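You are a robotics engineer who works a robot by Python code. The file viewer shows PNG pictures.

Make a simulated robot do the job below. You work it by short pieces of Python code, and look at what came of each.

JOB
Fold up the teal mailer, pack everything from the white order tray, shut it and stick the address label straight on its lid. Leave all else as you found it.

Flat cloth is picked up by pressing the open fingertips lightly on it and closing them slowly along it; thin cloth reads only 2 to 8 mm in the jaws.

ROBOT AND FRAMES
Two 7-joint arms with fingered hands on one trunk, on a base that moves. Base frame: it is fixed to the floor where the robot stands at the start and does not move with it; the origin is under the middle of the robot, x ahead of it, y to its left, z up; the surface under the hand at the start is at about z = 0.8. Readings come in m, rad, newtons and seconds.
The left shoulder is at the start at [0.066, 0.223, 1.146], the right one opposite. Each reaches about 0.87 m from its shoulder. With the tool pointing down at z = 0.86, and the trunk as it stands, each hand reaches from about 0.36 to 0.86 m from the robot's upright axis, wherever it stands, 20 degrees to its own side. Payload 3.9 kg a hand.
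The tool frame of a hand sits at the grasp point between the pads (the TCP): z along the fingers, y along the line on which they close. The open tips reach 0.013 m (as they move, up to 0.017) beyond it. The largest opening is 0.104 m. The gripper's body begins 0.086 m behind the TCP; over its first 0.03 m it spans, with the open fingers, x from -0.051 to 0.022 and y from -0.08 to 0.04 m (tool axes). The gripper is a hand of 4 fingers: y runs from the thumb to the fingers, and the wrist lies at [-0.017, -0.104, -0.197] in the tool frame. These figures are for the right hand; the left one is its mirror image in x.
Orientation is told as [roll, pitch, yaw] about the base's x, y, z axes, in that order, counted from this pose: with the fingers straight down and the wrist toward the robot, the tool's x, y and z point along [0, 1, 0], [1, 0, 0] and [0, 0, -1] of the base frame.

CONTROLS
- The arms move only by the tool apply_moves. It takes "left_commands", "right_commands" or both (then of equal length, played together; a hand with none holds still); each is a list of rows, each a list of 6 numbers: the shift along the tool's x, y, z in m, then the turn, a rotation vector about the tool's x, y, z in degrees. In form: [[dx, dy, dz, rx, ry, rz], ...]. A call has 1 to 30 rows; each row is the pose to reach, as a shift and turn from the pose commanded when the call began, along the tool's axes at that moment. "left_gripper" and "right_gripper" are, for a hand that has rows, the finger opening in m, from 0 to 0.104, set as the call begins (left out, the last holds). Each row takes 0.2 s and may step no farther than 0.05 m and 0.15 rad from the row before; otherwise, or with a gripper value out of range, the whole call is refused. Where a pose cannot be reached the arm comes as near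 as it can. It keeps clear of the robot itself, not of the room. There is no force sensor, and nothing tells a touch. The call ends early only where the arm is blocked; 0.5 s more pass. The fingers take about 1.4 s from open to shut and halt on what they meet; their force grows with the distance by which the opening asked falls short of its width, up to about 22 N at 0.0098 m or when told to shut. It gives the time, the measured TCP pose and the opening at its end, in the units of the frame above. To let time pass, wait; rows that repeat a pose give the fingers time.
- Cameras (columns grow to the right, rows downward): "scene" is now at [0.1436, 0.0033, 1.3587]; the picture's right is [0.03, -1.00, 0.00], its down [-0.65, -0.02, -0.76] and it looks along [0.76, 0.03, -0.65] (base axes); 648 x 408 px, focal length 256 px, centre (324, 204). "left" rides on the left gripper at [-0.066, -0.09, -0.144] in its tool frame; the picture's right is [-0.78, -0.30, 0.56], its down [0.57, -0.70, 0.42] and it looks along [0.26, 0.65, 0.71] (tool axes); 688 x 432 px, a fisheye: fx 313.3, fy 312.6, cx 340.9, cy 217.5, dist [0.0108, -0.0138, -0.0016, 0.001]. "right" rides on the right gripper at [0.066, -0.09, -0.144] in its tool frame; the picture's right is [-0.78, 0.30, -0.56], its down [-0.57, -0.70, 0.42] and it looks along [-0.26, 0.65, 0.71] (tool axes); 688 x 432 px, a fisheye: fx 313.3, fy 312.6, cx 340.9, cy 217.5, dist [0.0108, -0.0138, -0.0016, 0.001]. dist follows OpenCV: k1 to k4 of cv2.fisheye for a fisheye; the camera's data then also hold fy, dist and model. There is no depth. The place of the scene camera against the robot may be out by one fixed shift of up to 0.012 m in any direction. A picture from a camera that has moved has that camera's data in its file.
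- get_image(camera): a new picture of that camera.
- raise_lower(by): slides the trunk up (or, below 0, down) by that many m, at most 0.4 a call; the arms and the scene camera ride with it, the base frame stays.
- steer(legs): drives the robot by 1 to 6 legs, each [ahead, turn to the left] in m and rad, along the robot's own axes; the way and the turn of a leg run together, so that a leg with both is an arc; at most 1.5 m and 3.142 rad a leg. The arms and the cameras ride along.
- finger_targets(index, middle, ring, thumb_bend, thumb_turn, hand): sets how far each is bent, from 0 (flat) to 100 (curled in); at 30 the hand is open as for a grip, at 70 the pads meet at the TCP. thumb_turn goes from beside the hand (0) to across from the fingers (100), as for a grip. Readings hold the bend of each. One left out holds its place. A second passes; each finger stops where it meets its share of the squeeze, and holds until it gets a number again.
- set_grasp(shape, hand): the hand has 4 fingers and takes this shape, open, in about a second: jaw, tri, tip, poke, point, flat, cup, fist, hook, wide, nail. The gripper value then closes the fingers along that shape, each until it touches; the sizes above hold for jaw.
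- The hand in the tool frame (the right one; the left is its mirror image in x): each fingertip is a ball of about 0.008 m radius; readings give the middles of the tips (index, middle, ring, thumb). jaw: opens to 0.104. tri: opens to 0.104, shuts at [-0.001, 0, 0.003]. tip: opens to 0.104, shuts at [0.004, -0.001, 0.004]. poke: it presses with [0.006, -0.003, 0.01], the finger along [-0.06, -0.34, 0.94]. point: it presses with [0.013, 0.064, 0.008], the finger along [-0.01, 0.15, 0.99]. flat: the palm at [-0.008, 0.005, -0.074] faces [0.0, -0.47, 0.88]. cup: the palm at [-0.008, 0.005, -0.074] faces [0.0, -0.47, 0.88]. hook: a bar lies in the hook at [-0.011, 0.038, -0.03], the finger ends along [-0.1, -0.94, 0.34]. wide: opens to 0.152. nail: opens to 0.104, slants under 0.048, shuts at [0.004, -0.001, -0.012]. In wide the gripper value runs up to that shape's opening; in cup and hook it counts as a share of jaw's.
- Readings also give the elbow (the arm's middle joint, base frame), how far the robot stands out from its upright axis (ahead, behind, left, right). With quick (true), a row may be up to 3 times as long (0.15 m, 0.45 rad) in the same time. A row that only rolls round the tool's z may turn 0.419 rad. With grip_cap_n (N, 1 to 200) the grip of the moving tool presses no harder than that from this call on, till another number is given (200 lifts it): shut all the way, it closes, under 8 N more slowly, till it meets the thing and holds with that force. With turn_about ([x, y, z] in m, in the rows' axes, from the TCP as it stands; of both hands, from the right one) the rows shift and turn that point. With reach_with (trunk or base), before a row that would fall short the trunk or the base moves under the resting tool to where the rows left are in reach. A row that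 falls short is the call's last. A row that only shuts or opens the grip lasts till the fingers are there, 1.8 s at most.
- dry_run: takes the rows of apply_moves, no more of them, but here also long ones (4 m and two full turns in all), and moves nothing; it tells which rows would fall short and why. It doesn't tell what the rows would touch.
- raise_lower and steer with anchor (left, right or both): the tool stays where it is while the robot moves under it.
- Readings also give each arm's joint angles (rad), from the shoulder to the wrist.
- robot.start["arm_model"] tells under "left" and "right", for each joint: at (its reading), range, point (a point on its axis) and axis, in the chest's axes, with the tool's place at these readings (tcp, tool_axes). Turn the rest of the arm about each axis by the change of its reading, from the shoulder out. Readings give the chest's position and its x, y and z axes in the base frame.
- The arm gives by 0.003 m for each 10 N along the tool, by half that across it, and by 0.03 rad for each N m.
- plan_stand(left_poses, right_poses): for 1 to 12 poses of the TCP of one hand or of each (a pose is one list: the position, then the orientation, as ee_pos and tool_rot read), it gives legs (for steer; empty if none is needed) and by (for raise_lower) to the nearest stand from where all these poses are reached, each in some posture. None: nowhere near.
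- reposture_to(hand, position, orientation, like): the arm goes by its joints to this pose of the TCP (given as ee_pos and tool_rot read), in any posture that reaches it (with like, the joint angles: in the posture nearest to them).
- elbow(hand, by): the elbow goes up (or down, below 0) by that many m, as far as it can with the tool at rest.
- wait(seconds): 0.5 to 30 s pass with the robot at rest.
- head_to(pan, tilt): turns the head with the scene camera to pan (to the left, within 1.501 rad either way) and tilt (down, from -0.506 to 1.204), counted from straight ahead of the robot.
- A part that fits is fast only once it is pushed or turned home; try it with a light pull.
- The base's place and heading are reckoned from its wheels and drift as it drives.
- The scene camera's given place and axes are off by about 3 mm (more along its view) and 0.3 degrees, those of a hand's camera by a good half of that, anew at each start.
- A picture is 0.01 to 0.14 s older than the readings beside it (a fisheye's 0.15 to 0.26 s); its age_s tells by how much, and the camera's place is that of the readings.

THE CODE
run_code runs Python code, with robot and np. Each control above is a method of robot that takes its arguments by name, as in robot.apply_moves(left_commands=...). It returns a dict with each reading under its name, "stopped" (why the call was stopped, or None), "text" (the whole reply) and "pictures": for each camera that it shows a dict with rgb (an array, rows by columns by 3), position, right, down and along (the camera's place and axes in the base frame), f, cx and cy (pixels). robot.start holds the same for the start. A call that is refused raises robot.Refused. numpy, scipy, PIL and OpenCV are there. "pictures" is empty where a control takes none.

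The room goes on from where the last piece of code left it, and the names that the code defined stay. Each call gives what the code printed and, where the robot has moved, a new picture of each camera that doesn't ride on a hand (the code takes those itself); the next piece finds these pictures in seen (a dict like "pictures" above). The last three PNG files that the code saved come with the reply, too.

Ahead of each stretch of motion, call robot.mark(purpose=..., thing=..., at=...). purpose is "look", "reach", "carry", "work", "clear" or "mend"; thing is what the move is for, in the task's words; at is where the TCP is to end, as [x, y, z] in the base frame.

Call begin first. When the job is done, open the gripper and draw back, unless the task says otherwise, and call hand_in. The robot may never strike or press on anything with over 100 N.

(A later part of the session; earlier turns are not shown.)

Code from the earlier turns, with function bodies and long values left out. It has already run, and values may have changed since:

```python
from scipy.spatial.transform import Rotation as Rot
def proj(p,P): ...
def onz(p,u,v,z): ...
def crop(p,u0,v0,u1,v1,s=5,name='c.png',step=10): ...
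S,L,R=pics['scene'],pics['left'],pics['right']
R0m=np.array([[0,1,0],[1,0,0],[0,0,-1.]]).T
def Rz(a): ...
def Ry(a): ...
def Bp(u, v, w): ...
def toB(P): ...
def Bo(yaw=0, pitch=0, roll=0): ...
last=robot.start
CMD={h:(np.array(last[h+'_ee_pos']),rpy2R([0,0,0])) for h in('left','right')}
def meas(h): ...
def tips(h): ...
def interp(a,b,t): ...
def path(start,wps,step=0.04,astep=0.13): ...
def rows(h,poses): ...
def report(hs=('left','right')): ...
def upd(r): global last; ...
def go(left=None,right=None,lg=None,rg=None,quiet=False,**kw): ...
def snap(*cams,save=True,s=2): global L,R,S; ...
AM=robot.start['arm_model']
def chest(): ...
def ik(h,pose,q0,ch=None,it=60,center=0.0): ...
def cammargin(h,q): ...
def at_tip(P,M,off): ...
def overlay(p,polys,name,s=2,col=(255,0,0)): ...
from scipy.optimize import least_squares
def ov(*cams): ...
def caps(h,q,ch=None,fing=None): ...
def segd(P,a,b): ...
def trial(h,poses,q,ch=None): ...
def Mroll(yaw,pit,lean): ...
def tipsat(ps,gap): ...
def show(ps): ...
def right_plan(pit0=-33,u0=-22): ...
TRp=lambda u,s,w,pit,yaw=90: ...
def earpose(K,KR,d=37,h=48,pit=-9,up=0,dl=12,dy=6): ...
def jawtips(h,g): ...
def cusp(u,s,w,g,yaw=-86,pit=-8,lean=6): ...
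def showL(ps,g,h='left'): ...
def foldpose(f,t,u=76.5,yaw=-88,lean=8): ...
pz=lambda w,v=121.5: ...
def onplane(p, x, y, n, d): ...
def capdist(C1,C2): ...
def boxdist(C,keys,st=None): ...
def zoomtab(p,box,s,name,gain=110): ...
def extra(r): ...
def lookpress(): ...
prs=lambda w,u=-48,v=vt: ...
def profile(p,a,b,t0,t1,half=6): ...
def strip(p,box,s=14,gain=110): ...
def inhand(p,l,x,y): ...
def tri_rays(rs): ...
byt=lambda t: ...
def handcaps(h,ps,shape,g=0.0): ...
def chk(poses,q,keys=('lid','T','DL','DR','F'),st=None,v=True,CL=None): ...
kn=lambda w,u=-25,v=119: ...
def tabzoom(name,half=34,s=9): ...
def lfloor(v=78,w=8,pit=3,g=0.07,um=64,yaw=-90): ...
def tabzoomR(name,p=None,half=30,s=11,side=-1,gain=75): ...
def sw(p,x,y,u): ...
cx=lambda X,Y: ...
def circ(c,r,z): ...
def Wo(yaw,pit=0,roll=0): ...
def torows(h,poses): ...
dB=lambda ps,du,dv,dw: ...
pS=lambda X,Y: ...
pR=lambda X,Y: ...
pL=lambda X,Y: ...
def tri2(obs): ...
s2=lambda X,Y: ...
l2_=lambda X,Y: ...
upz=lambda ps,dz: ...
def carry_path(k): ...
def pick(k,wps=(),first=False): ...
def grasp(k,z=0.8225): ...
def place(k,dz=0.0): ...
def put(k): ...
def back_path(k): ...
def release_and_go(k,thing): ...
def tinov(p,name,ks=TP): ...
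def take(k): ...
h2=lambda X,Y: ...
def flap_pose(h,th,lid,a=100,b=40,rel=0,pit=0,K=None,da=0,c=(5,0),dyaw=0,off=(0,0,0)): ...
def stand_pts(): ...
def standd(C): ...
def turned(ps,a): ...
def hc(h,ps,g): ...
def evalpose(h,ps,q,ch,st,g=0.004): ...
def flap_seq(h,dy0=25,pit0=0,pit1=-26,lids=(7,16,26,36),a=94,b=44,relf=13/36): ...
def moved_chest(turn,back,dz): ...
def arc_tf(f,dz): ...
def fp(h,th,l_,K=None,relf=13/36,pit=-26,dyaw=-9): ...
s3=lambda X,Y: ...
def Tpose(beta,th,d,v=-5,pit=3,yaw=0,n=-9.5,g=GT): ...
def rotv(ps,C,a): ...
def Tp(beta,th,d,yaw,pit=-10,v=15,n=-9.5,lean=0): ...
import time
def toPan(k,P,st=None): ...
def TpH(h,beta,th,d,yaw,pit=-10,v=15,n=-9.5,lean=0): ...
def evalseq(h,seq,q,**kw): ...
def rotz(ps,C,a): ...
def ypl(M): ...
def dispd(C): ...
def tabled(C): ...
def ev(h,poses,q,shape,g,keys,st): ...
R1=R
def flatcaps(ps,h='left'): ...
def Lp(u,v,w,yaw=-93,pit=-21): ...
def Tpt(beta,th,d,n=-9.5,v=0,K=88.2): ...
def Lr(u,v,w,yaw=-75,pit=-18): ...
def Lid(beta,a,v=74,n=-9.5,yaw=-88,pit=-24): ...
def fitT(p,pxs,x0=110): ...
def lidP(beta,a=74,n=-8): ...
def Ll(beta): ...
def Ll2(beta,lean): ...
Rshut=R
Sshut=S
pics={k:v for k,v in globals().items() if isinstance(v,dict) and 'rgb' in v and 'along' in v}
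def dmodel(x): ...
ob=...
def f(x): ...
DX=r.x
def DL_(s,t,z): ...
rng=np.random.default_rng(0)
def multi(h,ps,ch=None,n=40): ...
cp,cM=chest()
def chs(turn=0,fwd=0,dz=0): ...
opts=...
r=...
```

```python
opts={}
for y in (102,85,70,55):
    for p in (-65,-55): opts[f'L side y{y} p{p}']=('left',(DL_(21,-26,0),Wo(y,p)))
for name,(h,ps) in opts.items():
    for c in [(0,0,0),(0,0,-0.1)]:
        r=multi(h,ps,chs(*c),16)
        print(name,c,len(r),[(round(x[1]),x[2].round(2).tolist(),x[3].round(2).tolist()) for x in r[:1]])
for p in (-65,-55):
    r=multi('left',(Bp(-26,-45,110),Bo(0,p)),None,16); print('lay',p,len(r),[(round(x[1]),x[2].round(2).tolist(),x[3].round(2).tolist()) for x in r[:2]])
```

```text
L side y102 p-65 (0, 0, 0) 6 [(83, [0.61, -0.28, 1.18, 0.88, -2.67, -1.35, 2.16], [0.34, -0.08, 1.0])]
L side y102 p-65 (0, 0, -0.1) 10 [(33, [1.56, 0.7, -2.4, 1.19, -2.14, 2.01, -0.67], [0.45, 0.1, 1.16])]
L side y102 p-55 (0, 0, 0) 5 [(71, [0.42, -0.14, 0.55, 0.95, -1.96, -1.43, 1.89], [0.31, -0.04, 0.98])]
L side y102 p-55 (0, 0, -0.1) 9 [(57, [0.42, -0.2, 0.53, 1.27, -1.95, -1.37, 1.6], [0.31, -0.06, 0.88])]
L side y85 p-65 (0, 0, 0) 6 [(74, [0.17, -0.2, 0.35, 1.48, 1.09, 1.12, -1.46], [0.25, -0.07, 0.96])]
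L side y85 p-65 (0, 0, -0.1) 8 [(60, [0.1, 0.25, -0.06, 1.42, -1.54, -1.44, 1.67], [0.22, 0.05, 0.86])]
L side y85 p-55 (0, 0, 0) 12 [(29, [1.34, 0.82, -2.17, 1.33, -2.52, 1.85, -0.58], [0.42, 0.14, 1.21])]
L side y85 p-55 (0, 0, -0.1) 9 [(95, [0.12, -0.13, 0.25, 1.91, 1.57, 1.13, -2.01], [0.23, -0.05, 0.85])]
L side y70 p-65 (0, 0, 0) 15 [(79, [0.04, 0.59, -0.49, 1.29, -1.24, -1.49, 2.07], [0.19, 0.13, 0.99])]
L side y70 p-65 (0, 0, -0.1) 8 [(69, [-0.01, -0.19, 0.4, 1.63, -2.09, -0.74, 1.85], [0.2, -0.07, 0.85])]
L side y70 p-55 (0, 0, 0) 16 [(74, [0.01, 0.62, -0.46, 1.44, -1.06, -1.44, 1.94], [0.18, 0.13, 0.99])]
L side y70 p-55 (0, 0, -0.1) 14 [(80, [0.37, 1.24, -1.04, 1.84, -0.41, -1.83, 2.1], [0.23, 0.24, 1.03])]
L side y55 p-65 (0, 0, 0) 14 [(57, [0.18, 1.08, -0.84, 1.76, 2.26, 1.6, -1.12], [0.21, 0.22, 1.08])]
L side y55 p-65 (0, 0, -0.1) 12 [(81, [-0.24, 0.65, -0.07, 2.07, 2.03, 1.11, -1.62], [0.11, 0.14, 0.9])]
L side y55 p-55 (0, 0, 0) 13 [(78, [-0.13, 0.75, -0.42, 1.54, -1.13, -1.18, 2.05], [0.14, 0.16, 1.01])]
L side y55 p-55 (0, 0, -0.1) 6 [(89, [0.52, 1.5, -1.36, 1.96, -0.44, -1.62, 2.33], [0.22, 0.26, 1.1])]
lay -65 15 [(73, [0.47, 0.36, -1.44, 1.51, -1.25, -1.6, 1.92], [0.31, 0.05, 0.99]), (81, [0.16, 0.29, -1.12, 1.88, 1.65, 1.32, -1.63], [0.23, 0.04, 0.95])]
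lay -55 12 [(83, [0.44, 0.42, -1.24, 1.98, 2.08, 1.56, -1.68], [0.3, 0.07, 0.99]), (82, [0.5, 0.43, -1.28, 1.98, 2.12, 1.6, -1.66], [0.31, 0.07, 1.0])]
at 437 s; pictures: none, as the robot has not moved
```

```python
l0=CMD['left']
W2=(Bp(-45,235,135),Mroll(-87,-15,-8))
pl=path(l0,[(*dB(l0,0,2,14),0.008),dB(l0,0,15,45),W2],step=0.04)
q=np.array(last['left_joint angles'])
for ps in pl:
    o,q=trial('left',[ps],q); A={**flatcaps(ps),**caps('left',q)}; print(boxdist(A,['lid','BL']),o.round(2)[0][[0,2]],standd(A))
robot.mark(purpose='reach',thing='address label',at=W2[0].round(3).tolist())
r=go(left=pl)
if not r.get('stopped'):
    upd(robot.set_grasp(shape='tip',hand='left')); report(['left']); print(last['left_fingertips'])
time.sleep(0.3); snap('scene','left','right'); ov('left','right'); crop(R,80,60,330,340,4,'c.png')
```

```text
(2, 'dR', 'lid') [7.17 0.6 ] (194, 'wrist')
(9, 'dR', 'lid') [7.7  0.59] (197, 'palmR')
(39, 'dR', 'lid') [10.81  0.54] (198, 'wrist')
(60, 'dR', 'BL') [12.75  0.47] (192, 'wrist')
(78, 'dM', 'BL') [15.21  0.42] (187, 'wrist')
(98, 'dM', 'BL') [17.86  0.38] (185, 'wrist')
left tcpB [-47.  237.1 133. ] errB [-2.   2.1 -2. ] aerr [-0.7 -0.2  0.1] gap 0.0962 flat bend [0.0, 0.0, 0.0, 33.0, 0.0]
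   tipsB [[-65.0, 151.8, 180.0], [-37.2, 140.6, 181.7], [-9.8, 152.1, 186.8], [-94.9, 193.4, 188.6]] q [1.363, 1.752, -2.117, 2.004, -0.054, 0.618, 0.834]
left tcpB [-46.7 235.7 132.5] errB [-1.7  0.7 -2.5] aerr [-0.7 -0.1  0.1] gap 0.095 tip bend [29.0, 92.0, 92.0, 32.0, 92.0]
   tipsB [[-58.7, 176.4, 145.7], [-42.4, 250.9, 175.0], [-25.0, 256.3, 183.1], [-56.5, 283.7, 113.2]] q [1.363, 1.749, -2.117, 2.002, -0.054, 0.62, 0.836]
[[-0.0134, 0.0605, 0.0017], [0.0109, -0.0028, -0.0439], [0.0295, -0.0055, -0.0505], [-0.0097, -0.0516, 0.0039]]
at 440 s; pictures: scene, left.png, right.png, c.png
```

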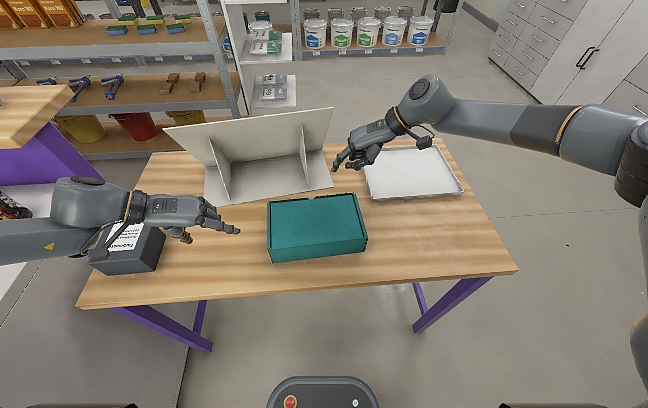

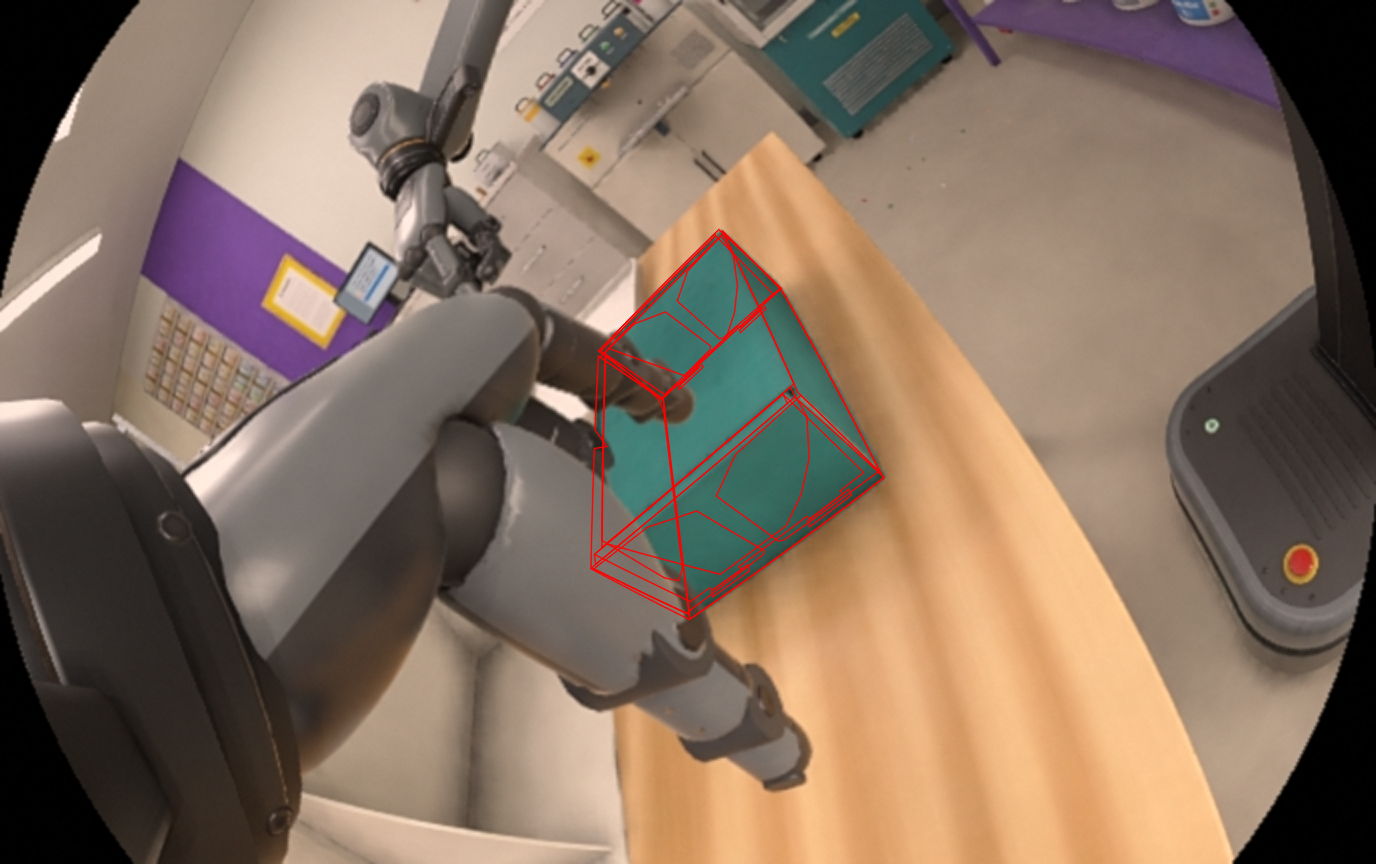

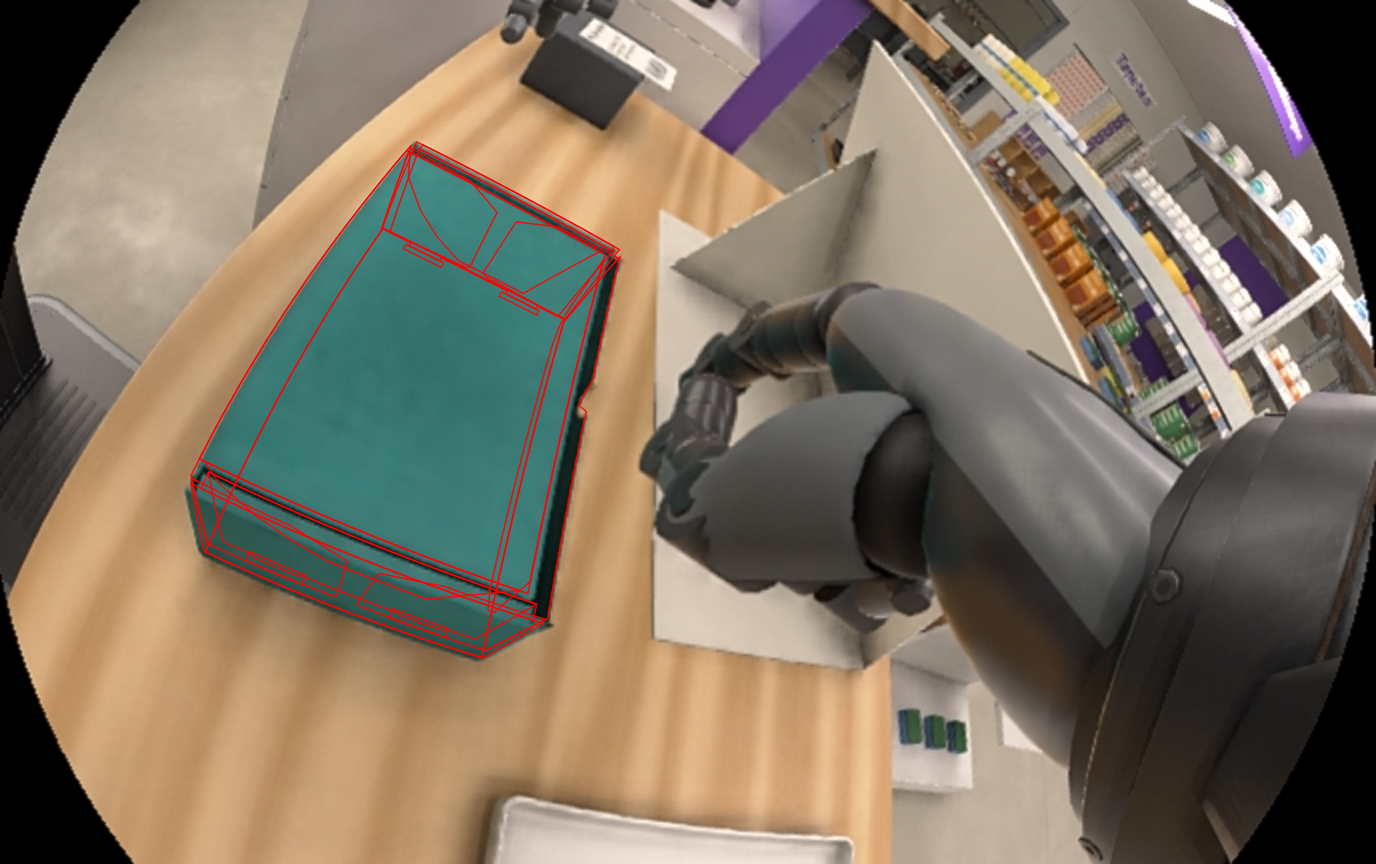

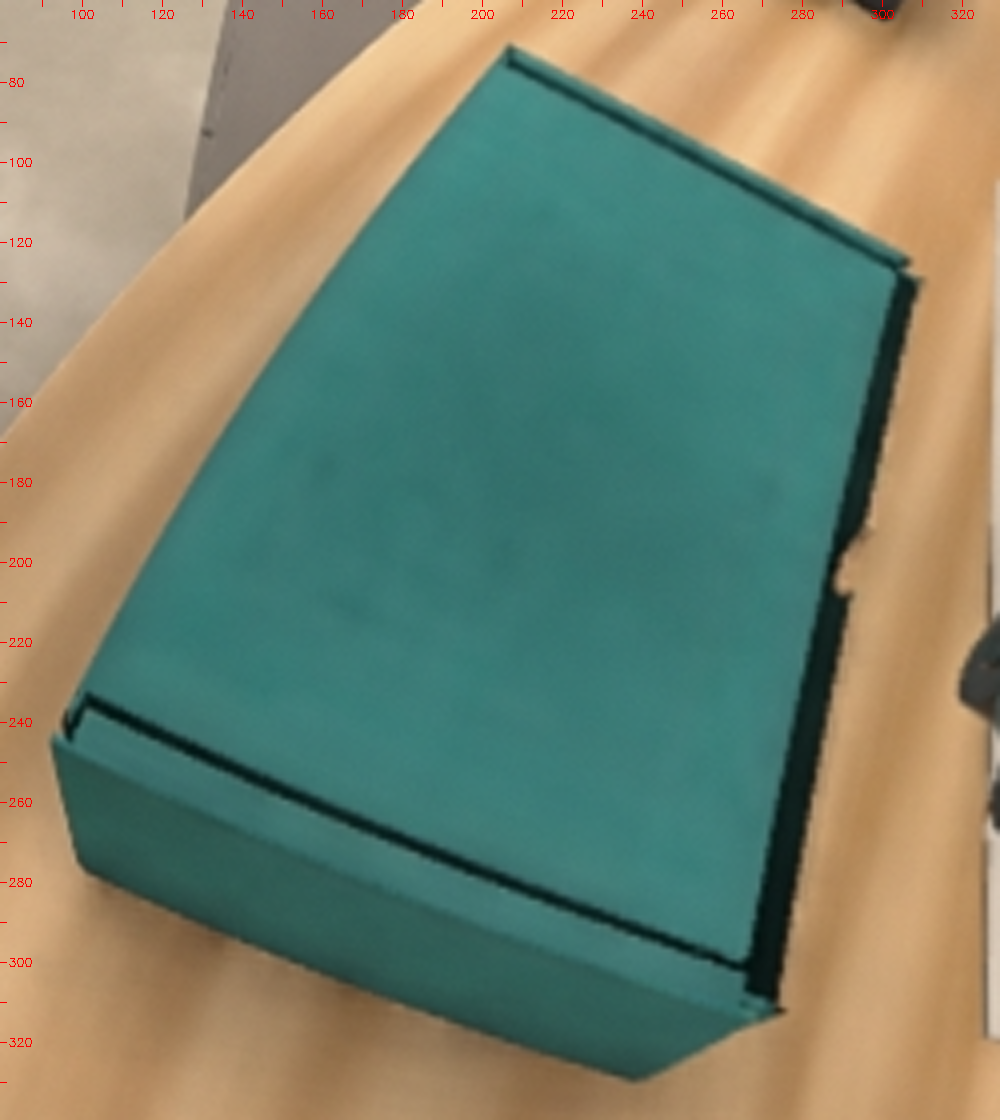

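```python
Rlid=R
print('shelf corner px',proj(S,np.array([[0.60,0.415,1.11],[0.60,0.415,1.08]])).round(1))
print('far corner on z=1.11',onz(S,68.5,85,1.11).round(3),'near edge',onz(S,0,143,1.11).round(3),onz(S,18.5,141.5,1.11).round(3))
print('cup',tri2([(S,(12,213)),(R1,(257,10))]))
crop(S,0,60,170,240,6,'c.png')
e1=Rz(11)[:,0]; e2=Rz(11)[:,1]
shelf=np.array([toB(np.array([0.60,0.415,z])+e1*a+e2*b) for z in (1.075,1.11) for a in np.linspace(0,0.25,11) for b in np.linspace(0,0.15,7)])
def shelfd(C): return min((round(float(segd(shelf,a,b).min()-r)),n) for n,(a,b,r) in C.items())
m=dmodel(DX); dispB=np.array([toB(m['tnr']+(m['tfr']-m['tnr'])*a+(m['tnl']-m['tnr'])*b+[0,0,0.003]) for a in np.linspace(0,1,12) for b in np.linspace(0,1,12)])
pI=np.array([-0.012,0.051,0.003]); pT=np.array([-0.008,-0.042,0.004]); pc=(pI+pT)/2
def pinchM(yaw,lean):
    """closing line (thumb->index) horizontal along yaw; hand leaned about it toward the label's tail"""
    y=(pI-pT)/np.linalg.norm(pI-pT); z=np.array([0,0,1.])-y*y[2]; z/=np.linalg.norm(z); Q=np.c_[np.cross(y,z),y,z]
    return Rz(yaw+90)@Ry(-lean)@Rz(-90)@R0m@Q.T
for lean in (25,32):
  for dz in (60,25,0):
    ps=at_tip(DL_(21,0,dz-2),pinchM(DX[2]-90,lean),pc)
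    o,q=trial('left',path(CMD['left'],[ps]),np.array(last['left_joint angles'])); C=caps('left',q)
    print(lean,dz,ps[0].round(3),shelfd(C),dispd(C),standd(C),o[-1].round(2),q.round(2),(ps[0]+ps[1]@np.array([0.017,-0.104,-0.197])).round(3))
```

```text
shelf corner px [[ 13.1 140.7]
 [ 26.9 152.5]]
far corner on z=1.11 [0.818 0.467 1.11 ] near edge [0.591 0.435 1.11 ] [0.599 0.403 1.11 ]
cup (array([0.53432355, 0.53637886, 0.93655066]), [np.float64(2.2), np.float64(2.2)])
25 60 [0.6   0.314 0.942] (33, 'wrist') (114, 'palmI') (146, 'palmR') [4.63 0.   0.46 1.27] [ 1.3   1.65 -2.11  1.27  0.02  0.95  0.51] [0.508 0.4   1.127]
25 25 [0.6   0.314 0.907] (36, 'wrist') (79, 'palmI') (153, 'palmR') [2.54 0.   0.46 1.24] [ 1.22  1.59 -2.11  1.24  0.11  0.93  0.43] [0.508 0.4   1.092]
25 0 [0.6   0.314 0.882] (43, 'wrist') (54, 'palmI') (158, 'palmR') [1.54 0.   0.46 1.2 ] [ 1.16  1.54 -2.1   1.2   0.17  0.91  0.37] [0.508 0.4   1.067]
32 60 [0.599 0.314 0.943] (49, 'wrist') (109, 'palmI') (153, 'palmR') [1.07 0.   0.47 1.38] [ 1.27  1.71 -2.09  1.38  0.13  0.86  0.33] [0.486 0.395 1.118]
32 25 [0.599 0.314 0.908] (55, 'wrist') (74, 'palmI') (161, 'palmR') [0.59 0.   0.49 1.35] [ 1.18  1.65 -2.08  1.35  0.23  0.84  0.24] [0.486 0.395 1.083]
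32 0 [0.599 0.314 0.883] (64, 'wrist') (49, 'palmI') (166, 'palmR') [0.85 0.   0.5  1.31] [ 1.12  1.59 -2.07  1.31  0.29  0.83  0.18] [0.486 0.395 1.058]
at 440 s; pictures: c.png
```

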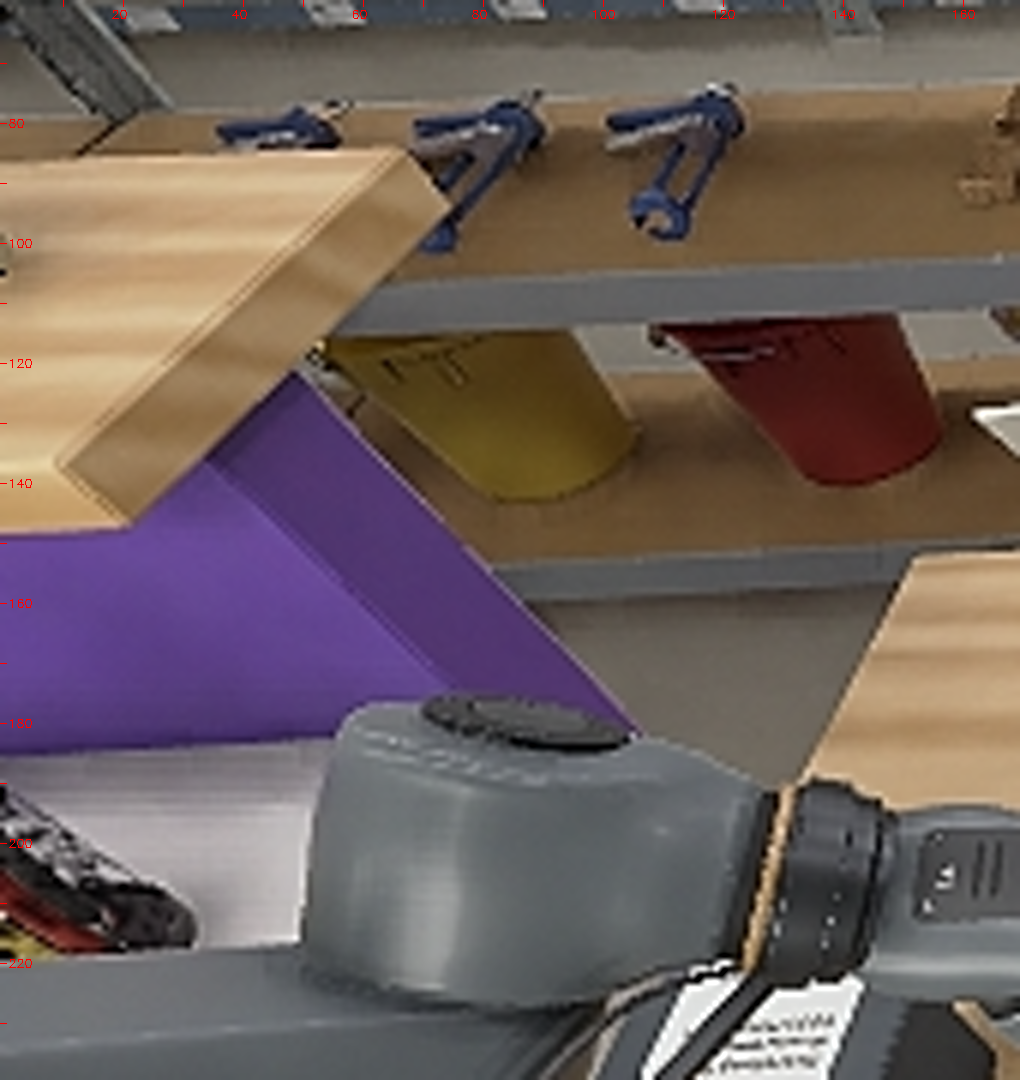

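```python
crop(R,425,0,495,45,14,'c.png')
Pt,e=tri2([(S,(66.5,84.5)),(R,(475,23.5))]); Pb,e2_=tri2([(S,(74.5,93.5)),(R,(468,29))]); print(Pt.round(3),e,Pb.round(3),e2_)
print('near corner',onz(S,9.5,137,Pt[2]).round(3))
Mg=pinchM(DX[2]-90,31)
hover=at_tip(DL_(19,0,32),Mg,pc); mid=at_tip(DL_(-15,-75,62),interp(CMD['left'],hover,0.65)[1],pc)
pl=path(CMD['left'],[mid,hover],step=0.04)
q=np.array(last['left_joint angles'])
def tipcaps(ps,g=0.104):
    C=handcaps('left',ps,'jaw',g); return {k:C[k] for k in('pI','dI','t1','t2')}
for ps in pl:
    o,q=trial('left',[ps],q); C={**caps('left',q),**tipcaps(ps)}; print(ps[0].round(3),shelfd(C),dispd(C),o[-1].round(2))
print(robot.dry_run(left_commands=rows('left',pl+path(hover,[at_tip(DL_(21,0,-2),Mg,pc)])))['text'][:200])
```

```text
[0.823 0.477 1.11 ] [np.float64(1.9), np.float64(1.9)] [0.822 0.474 1.086] [np.float64(0.9), np.float64(0.9)]
near corner [0.61  0.432 1.11 ]
[0.546 0.08  0.94 ] (175, 'wrist') (99, 't2') [16.81  0.    0.45  1.93]
[0.554 0.118 0.941] (151, 'wrist') (70, 't2') [14.44  0.    0.45  1.85]
[0.563 0.157 0.943] (128, 'wrist') (49, 't2') [11.8   0.    0.46  1.76]
[0.572 0.196 0.944] (108, 'wrist') (47, 't2') [9.07 0.   0.46 1.67]
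[0.581 0.234 0.946] (88, 'wrist') (51, 't2') [6.44 0.   0.46 1.57]
[0.586 0.261 0.936] (76, 'wrist') (43, 't2') [3.64 0.   0.46 1.5 ]
[0.592 0.287 0.927] (62, 'wrist') (37, 't2') [1.68 0.   0.46 1.43]
[0.597 0.314 0.917] (52, 'wrist') (30, 'dI') [0.7  0.   0.47 1.35]
every row is in reach
left fingertips at the last pose, as now bent (base frame): [[0.604, 0.256, 0.871], [0.583, 0.316, 0.923], [0.594, 0.322, 0.939], [0.583, 0.372, 0.875]]
at 440 s; pictures: scene, c.png
```

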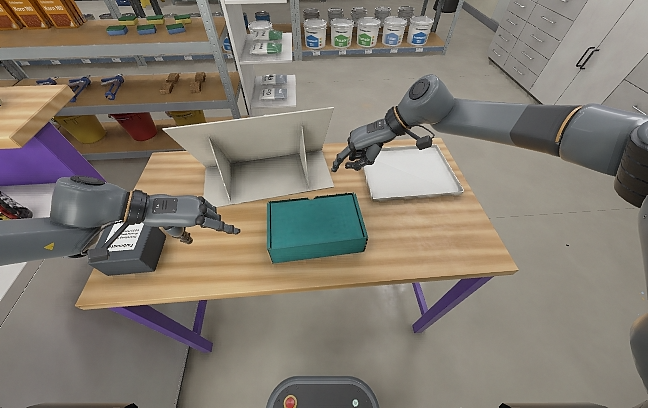

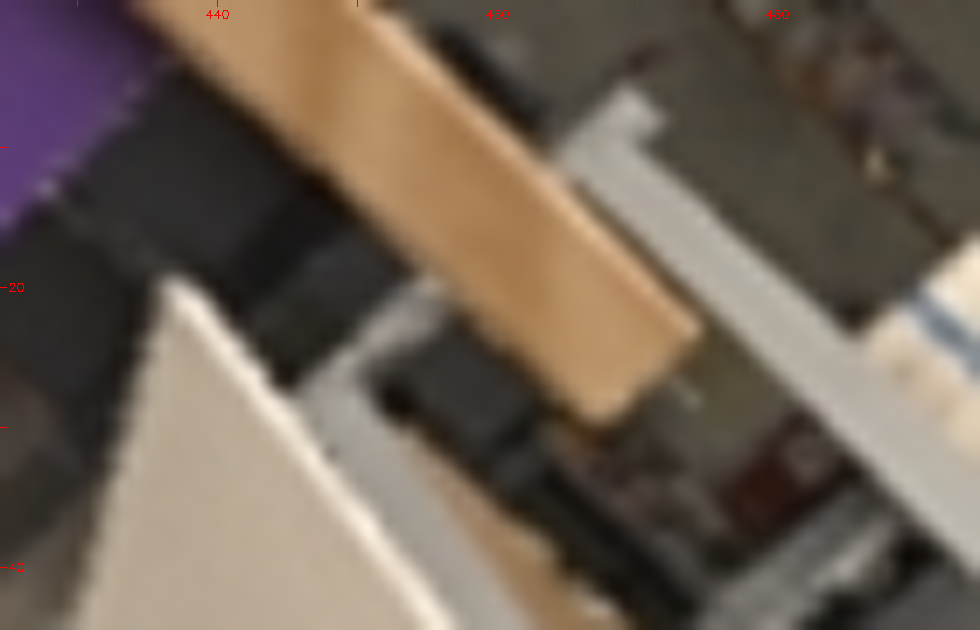

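```python
robot.mark(purpose='reach',thing='address label',at=at_tip(DL_(21,0,-2),Mg,pc)[0].round(3).tolist())
go(left=pl,lg=0.1); print(last['left_fingertips'],tips('left').round(4))
time.sleep(0.3); snap('scene','left','right'); Lh=L
def ovd(p,name,s=2,x=None):
    m=dmodel(DX if x is None else x); overlay(p,[[toB(m[k]) for k in ks] for ks in (['lnl','lnr','lfr','lfl','lnl'],['tnl','tnr','tfr','tfl','tnl'],['tnr','bnr','bfr','tfr'])],name,s)
ovd(L,'l.png'); crop(S,70,150,200,290,7,'c.png'); crop(R,250,0,370,80,10,'c2.png')
```

```text
left tcpB [ 78.5 484.6 109.2] errB [-2.1  0.4 -4.4] aerr [-0.7 -0.2 -0.3] gap 0.0949 tip bend [33.0, 93.0, 95.0, 34.0, 97.0]
   tipsB [[69.9, 429.1, 100.9], [64.0, 489.4, 154.7], [76.7, 492.6, 171.9], [78.9, 541.8, 105.7]] q [1.182, 1.656, -2.077, 1.344, 0.206, 0.862, 0.265]
[[-0.0122, 0.0553, 0.004], [0.011, -0.0036, -0.0466], [0.0308, -0.0065, -0.0548], [-0.0009, -0.0573, 0.0019]] [[0.6006 0.2577 0.9044]
 [0.58   0.3147 0.9582]
 [0.5916 0.321  0.9754]
 [0.5816 0.3692 0.9092]]
at 443 s; pictures: scene, l.png, c.png, c2.png
```

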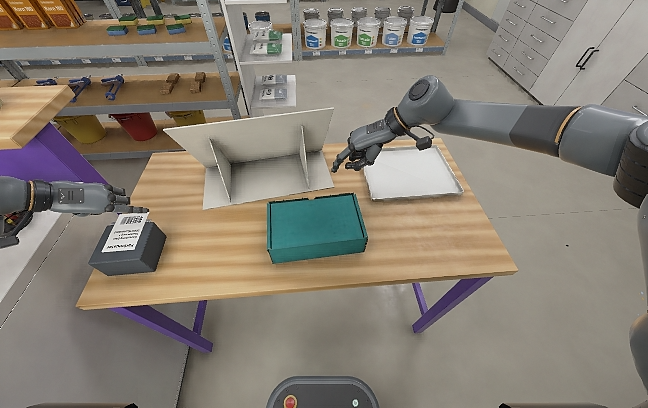

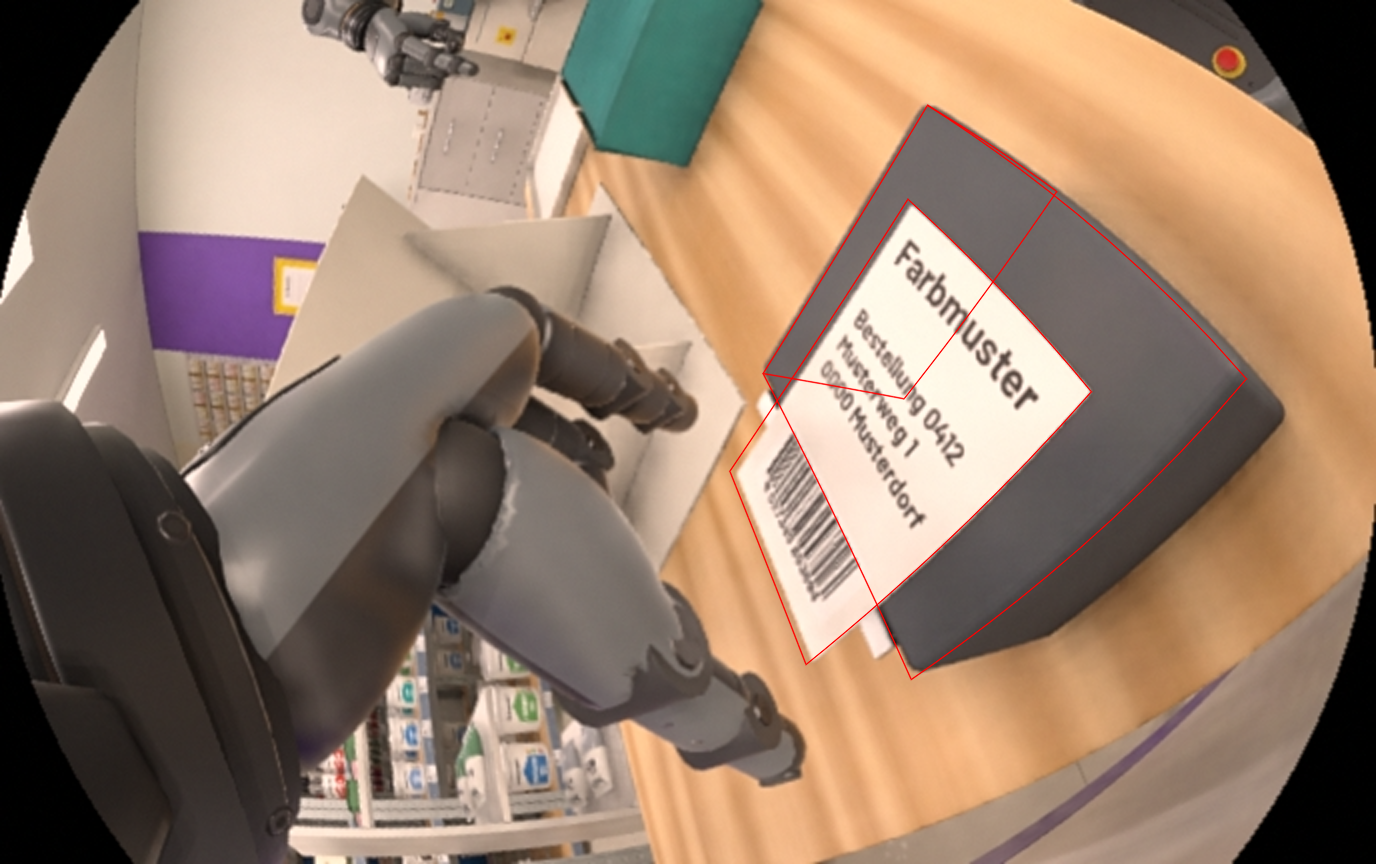

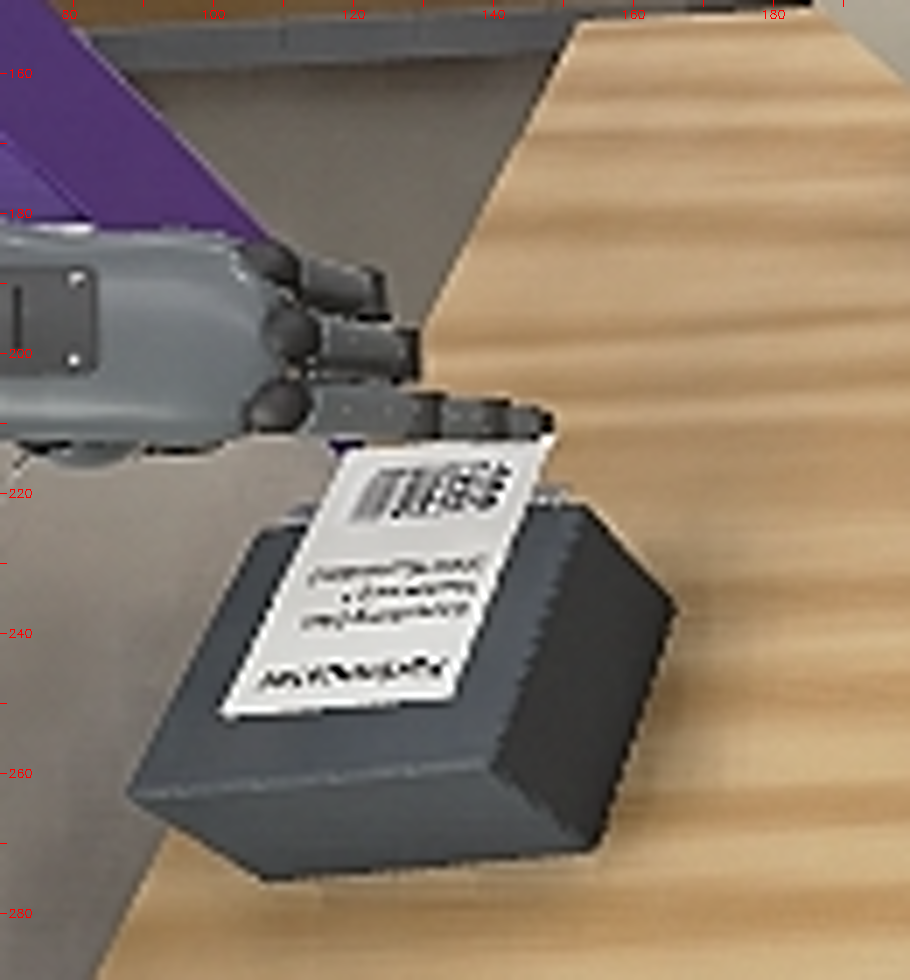

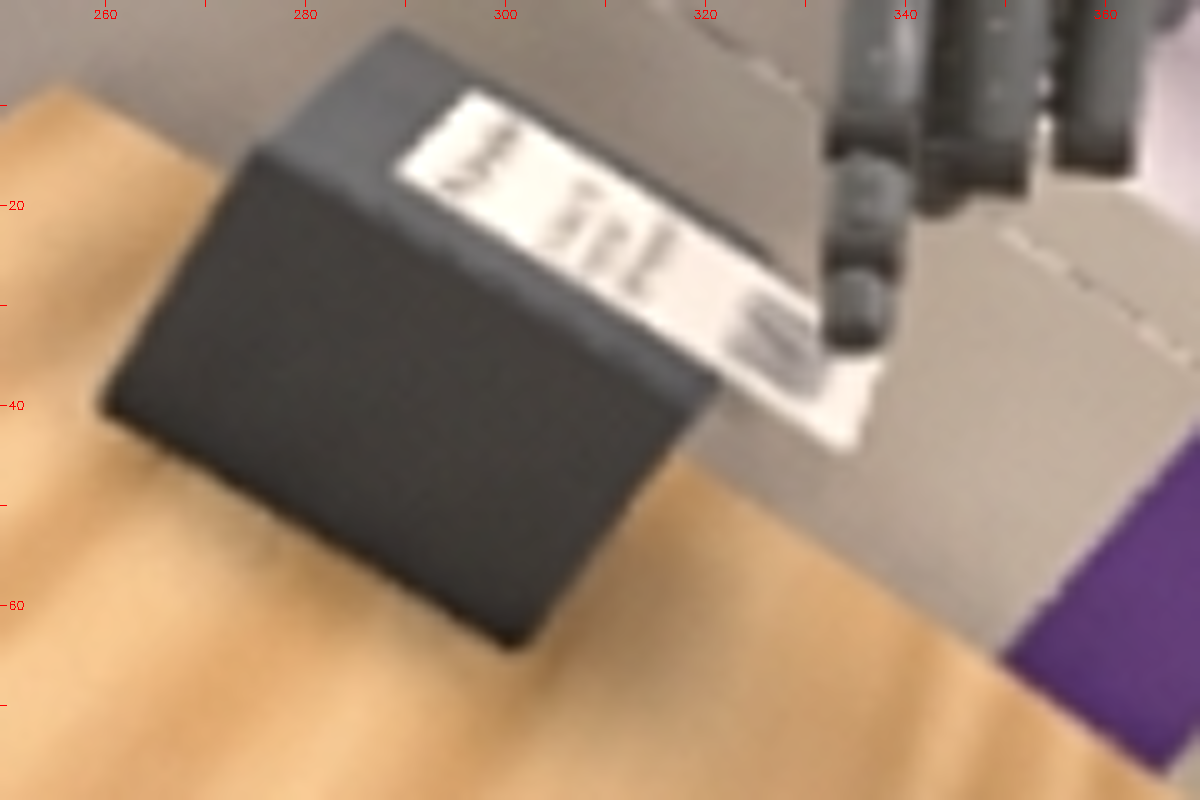

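```python
crop(L,350,180,470,345,8,'c.png'); crop(L,430,80,570,220,7,'c2.png')
ob2=[(L,'lnr',(453.8,100.8)),(L,'lnl',(544.8,195.3)),(L,'lfl',(404.3,330.3)),(L,'lfr',(367.3,234.8)),
(S,'lfl',(118.0,213.6)),(S,'lfr',(148.7,211.2)),(S,'lnl',(100.2,251.8)),(S,'lnr',(133.5,249))]+[o for o in ob if o[1][0]=='l' and o[0] is not Sshut]
for k in ('lnr','lnl','lfl','lfr'):
    X,e=tri2([(p,px) for p,kk,px in ob2 if kk==k]); print(k,X.round(4),e,'L-ray on z=.877',onz(L,*[px for p,kk,px in ob2 if kk==k][0],0.877).round(4))
```

```text
lnr [0.5023 0.2487 0.8784] [np.float64(0.8), np.float64(1.9), np.float64(0.3), np.float64(1.2)] L-ray on z=.877 [0.5022 0.2484 0.877 ]
lnl [0.4857 0.3239 0.8793] [np.float64(1.2), np.float64(2.5), np.float64(0.7), np.float64(1.1)] L-ray on z=.877 [0.4858 0.3242 0.877 ]
lfl [0.5975 0.3483 0.8787] [np.float64(1.2), np.float64(1.9), np.float64(0.6), np.float64(0.8)] L-ray on z=.877 [0.5977 0.3479 0.877 ]
lfr [0.6142 0.2727 0.878 ] [np.float64(1.9), np.float64(1.9), np.float64(0.5), np.float64(0.6)] L-ray on z=.877 [0.6123 0.273  0.877 ]
at 443 s; pictures: c.png, c2.png
```

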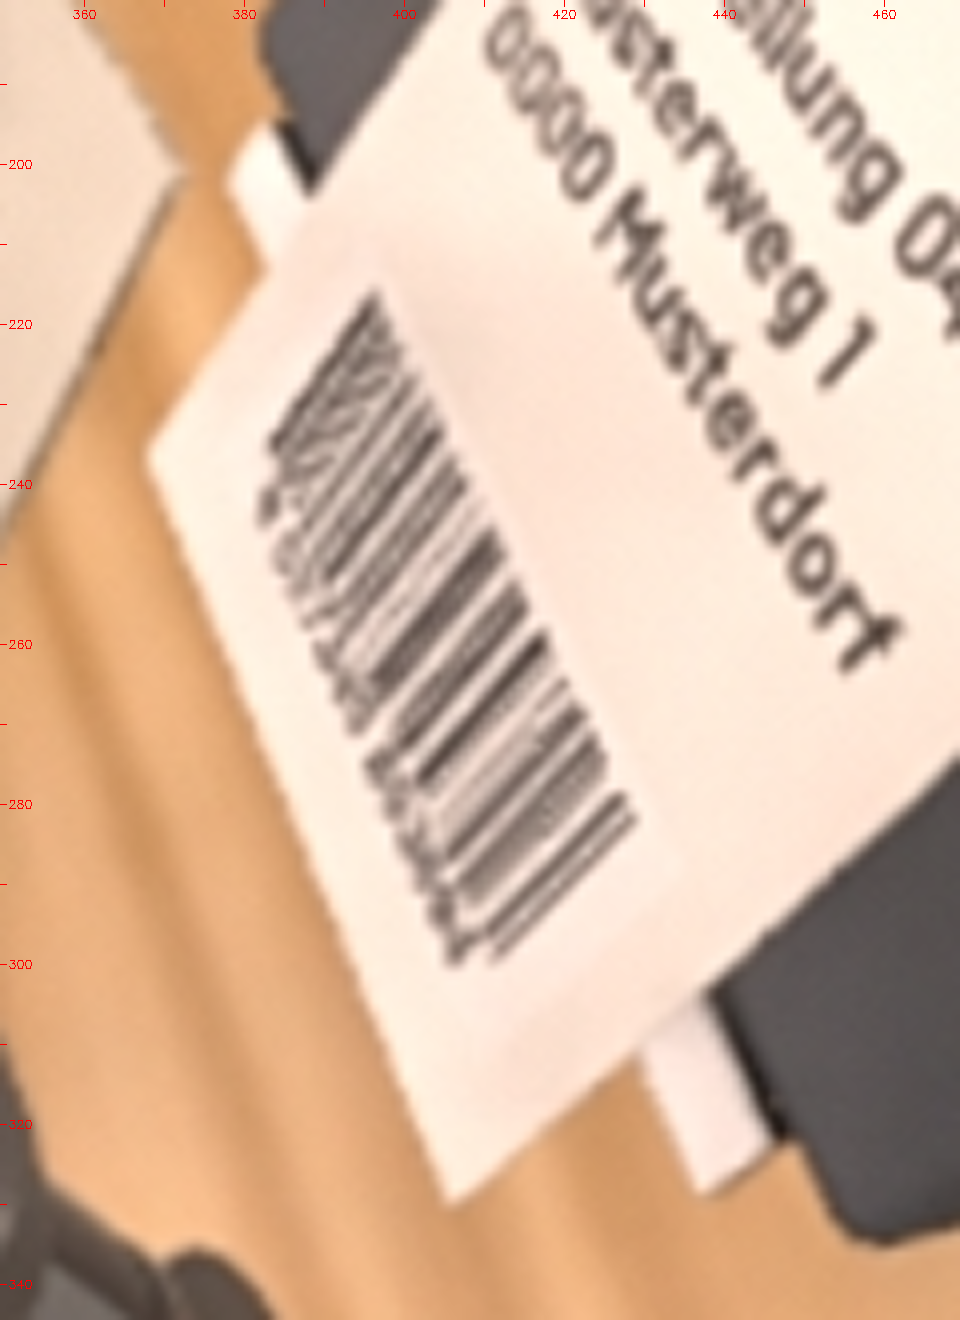

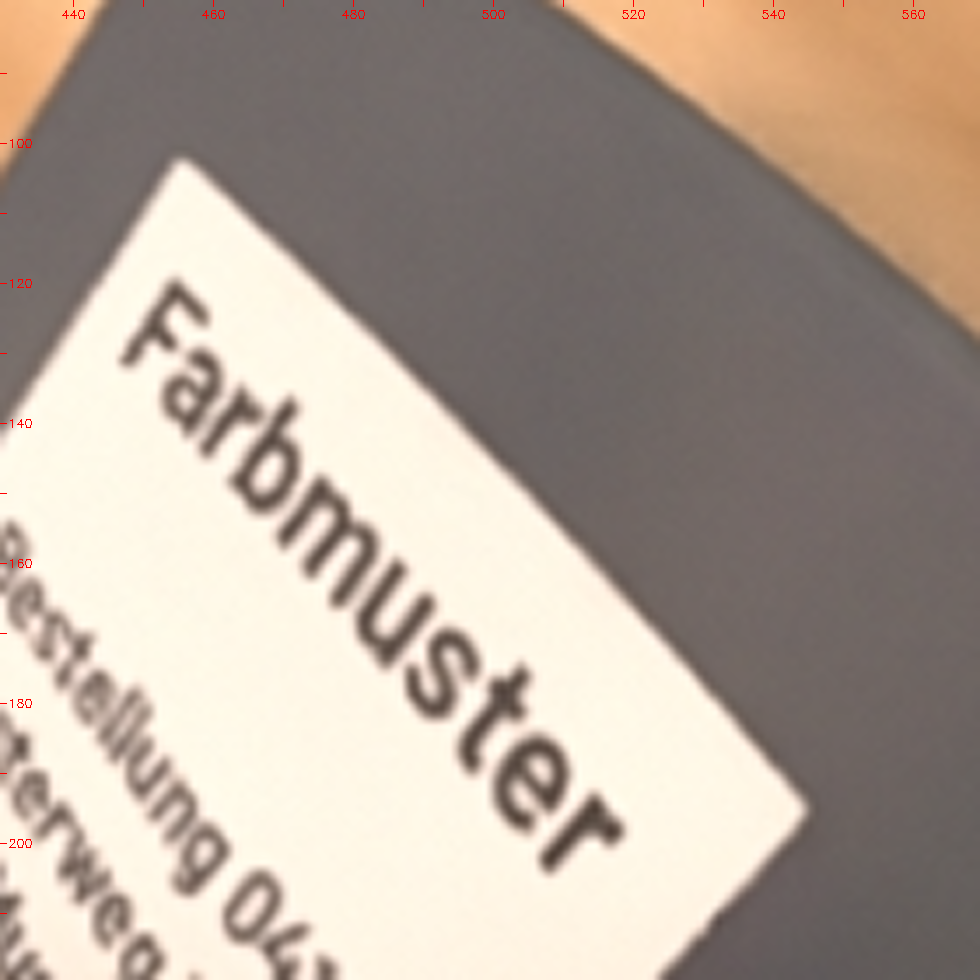

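```python
pI=np.array([-0.0113,0.046,0.0045]); pT=np.array([-0.0015,-0.048,0.0028]); pc=(pI+pT)/2
Mg=pinchM(12.0-90,31)
grasp=at_tip(DL_(21,0,-1.5),Mg,pc)
def comp(h,ps,k=1.0):
    p,M=meas(h); dR=Rot.from_matrix(CMD[h][1]@M.T).as_rotvec()
    return (ps[0]+k*(CMD[h][0]-p),Rot.from_rotvec(k*dR).as_matrix()@ps[1])
tg=comp('left',grasp,0.85)
pl=path(CMD['left'],[tg],step=0.012)
go(left=pl)
def toD(P): return (np.asarray(P)-DL_(0,0,0))@Rz(DX[2])*1000
print(toD(tips('left')[[0,3]]).round(1),last['left_fingertips'])
time.sleep(0.3); snap('left','right'); ovd(L,'l.png'); crop(R,290,0,370,70,12,'c2.png')
```

```text
left tcpB [ 78.6 479.4  76.1] errB [-2.8  0.8 -6.1] aerr [-0.3 -0.2 -0. ] gap 0.0949 tip bend [33.0, 93.0, 95.0, 34.0, 97.0]
   tipsB [[72.6, 423.3, 70.0], [63.8, 485.3, 121.4], [76.4, 489.9, 138.4], [76.2, 536.4, 70.3]] q [1.084, 1.592, -2.046, 1.326, 0.346, 0.833, 0.183]
[[ 20.1 -56.2  -3.5]
 [ 19.   56.9  -3.2]] [[-0.0122, 0.0553, 0.004], [0.011, -0.0036, -0.0466], [0.0308, -0.0065, -0.0548], [-0.0009, -0.0573, 0.0019]]
at 444 s; pictures: scene, right.png, l.png, c2.png
```

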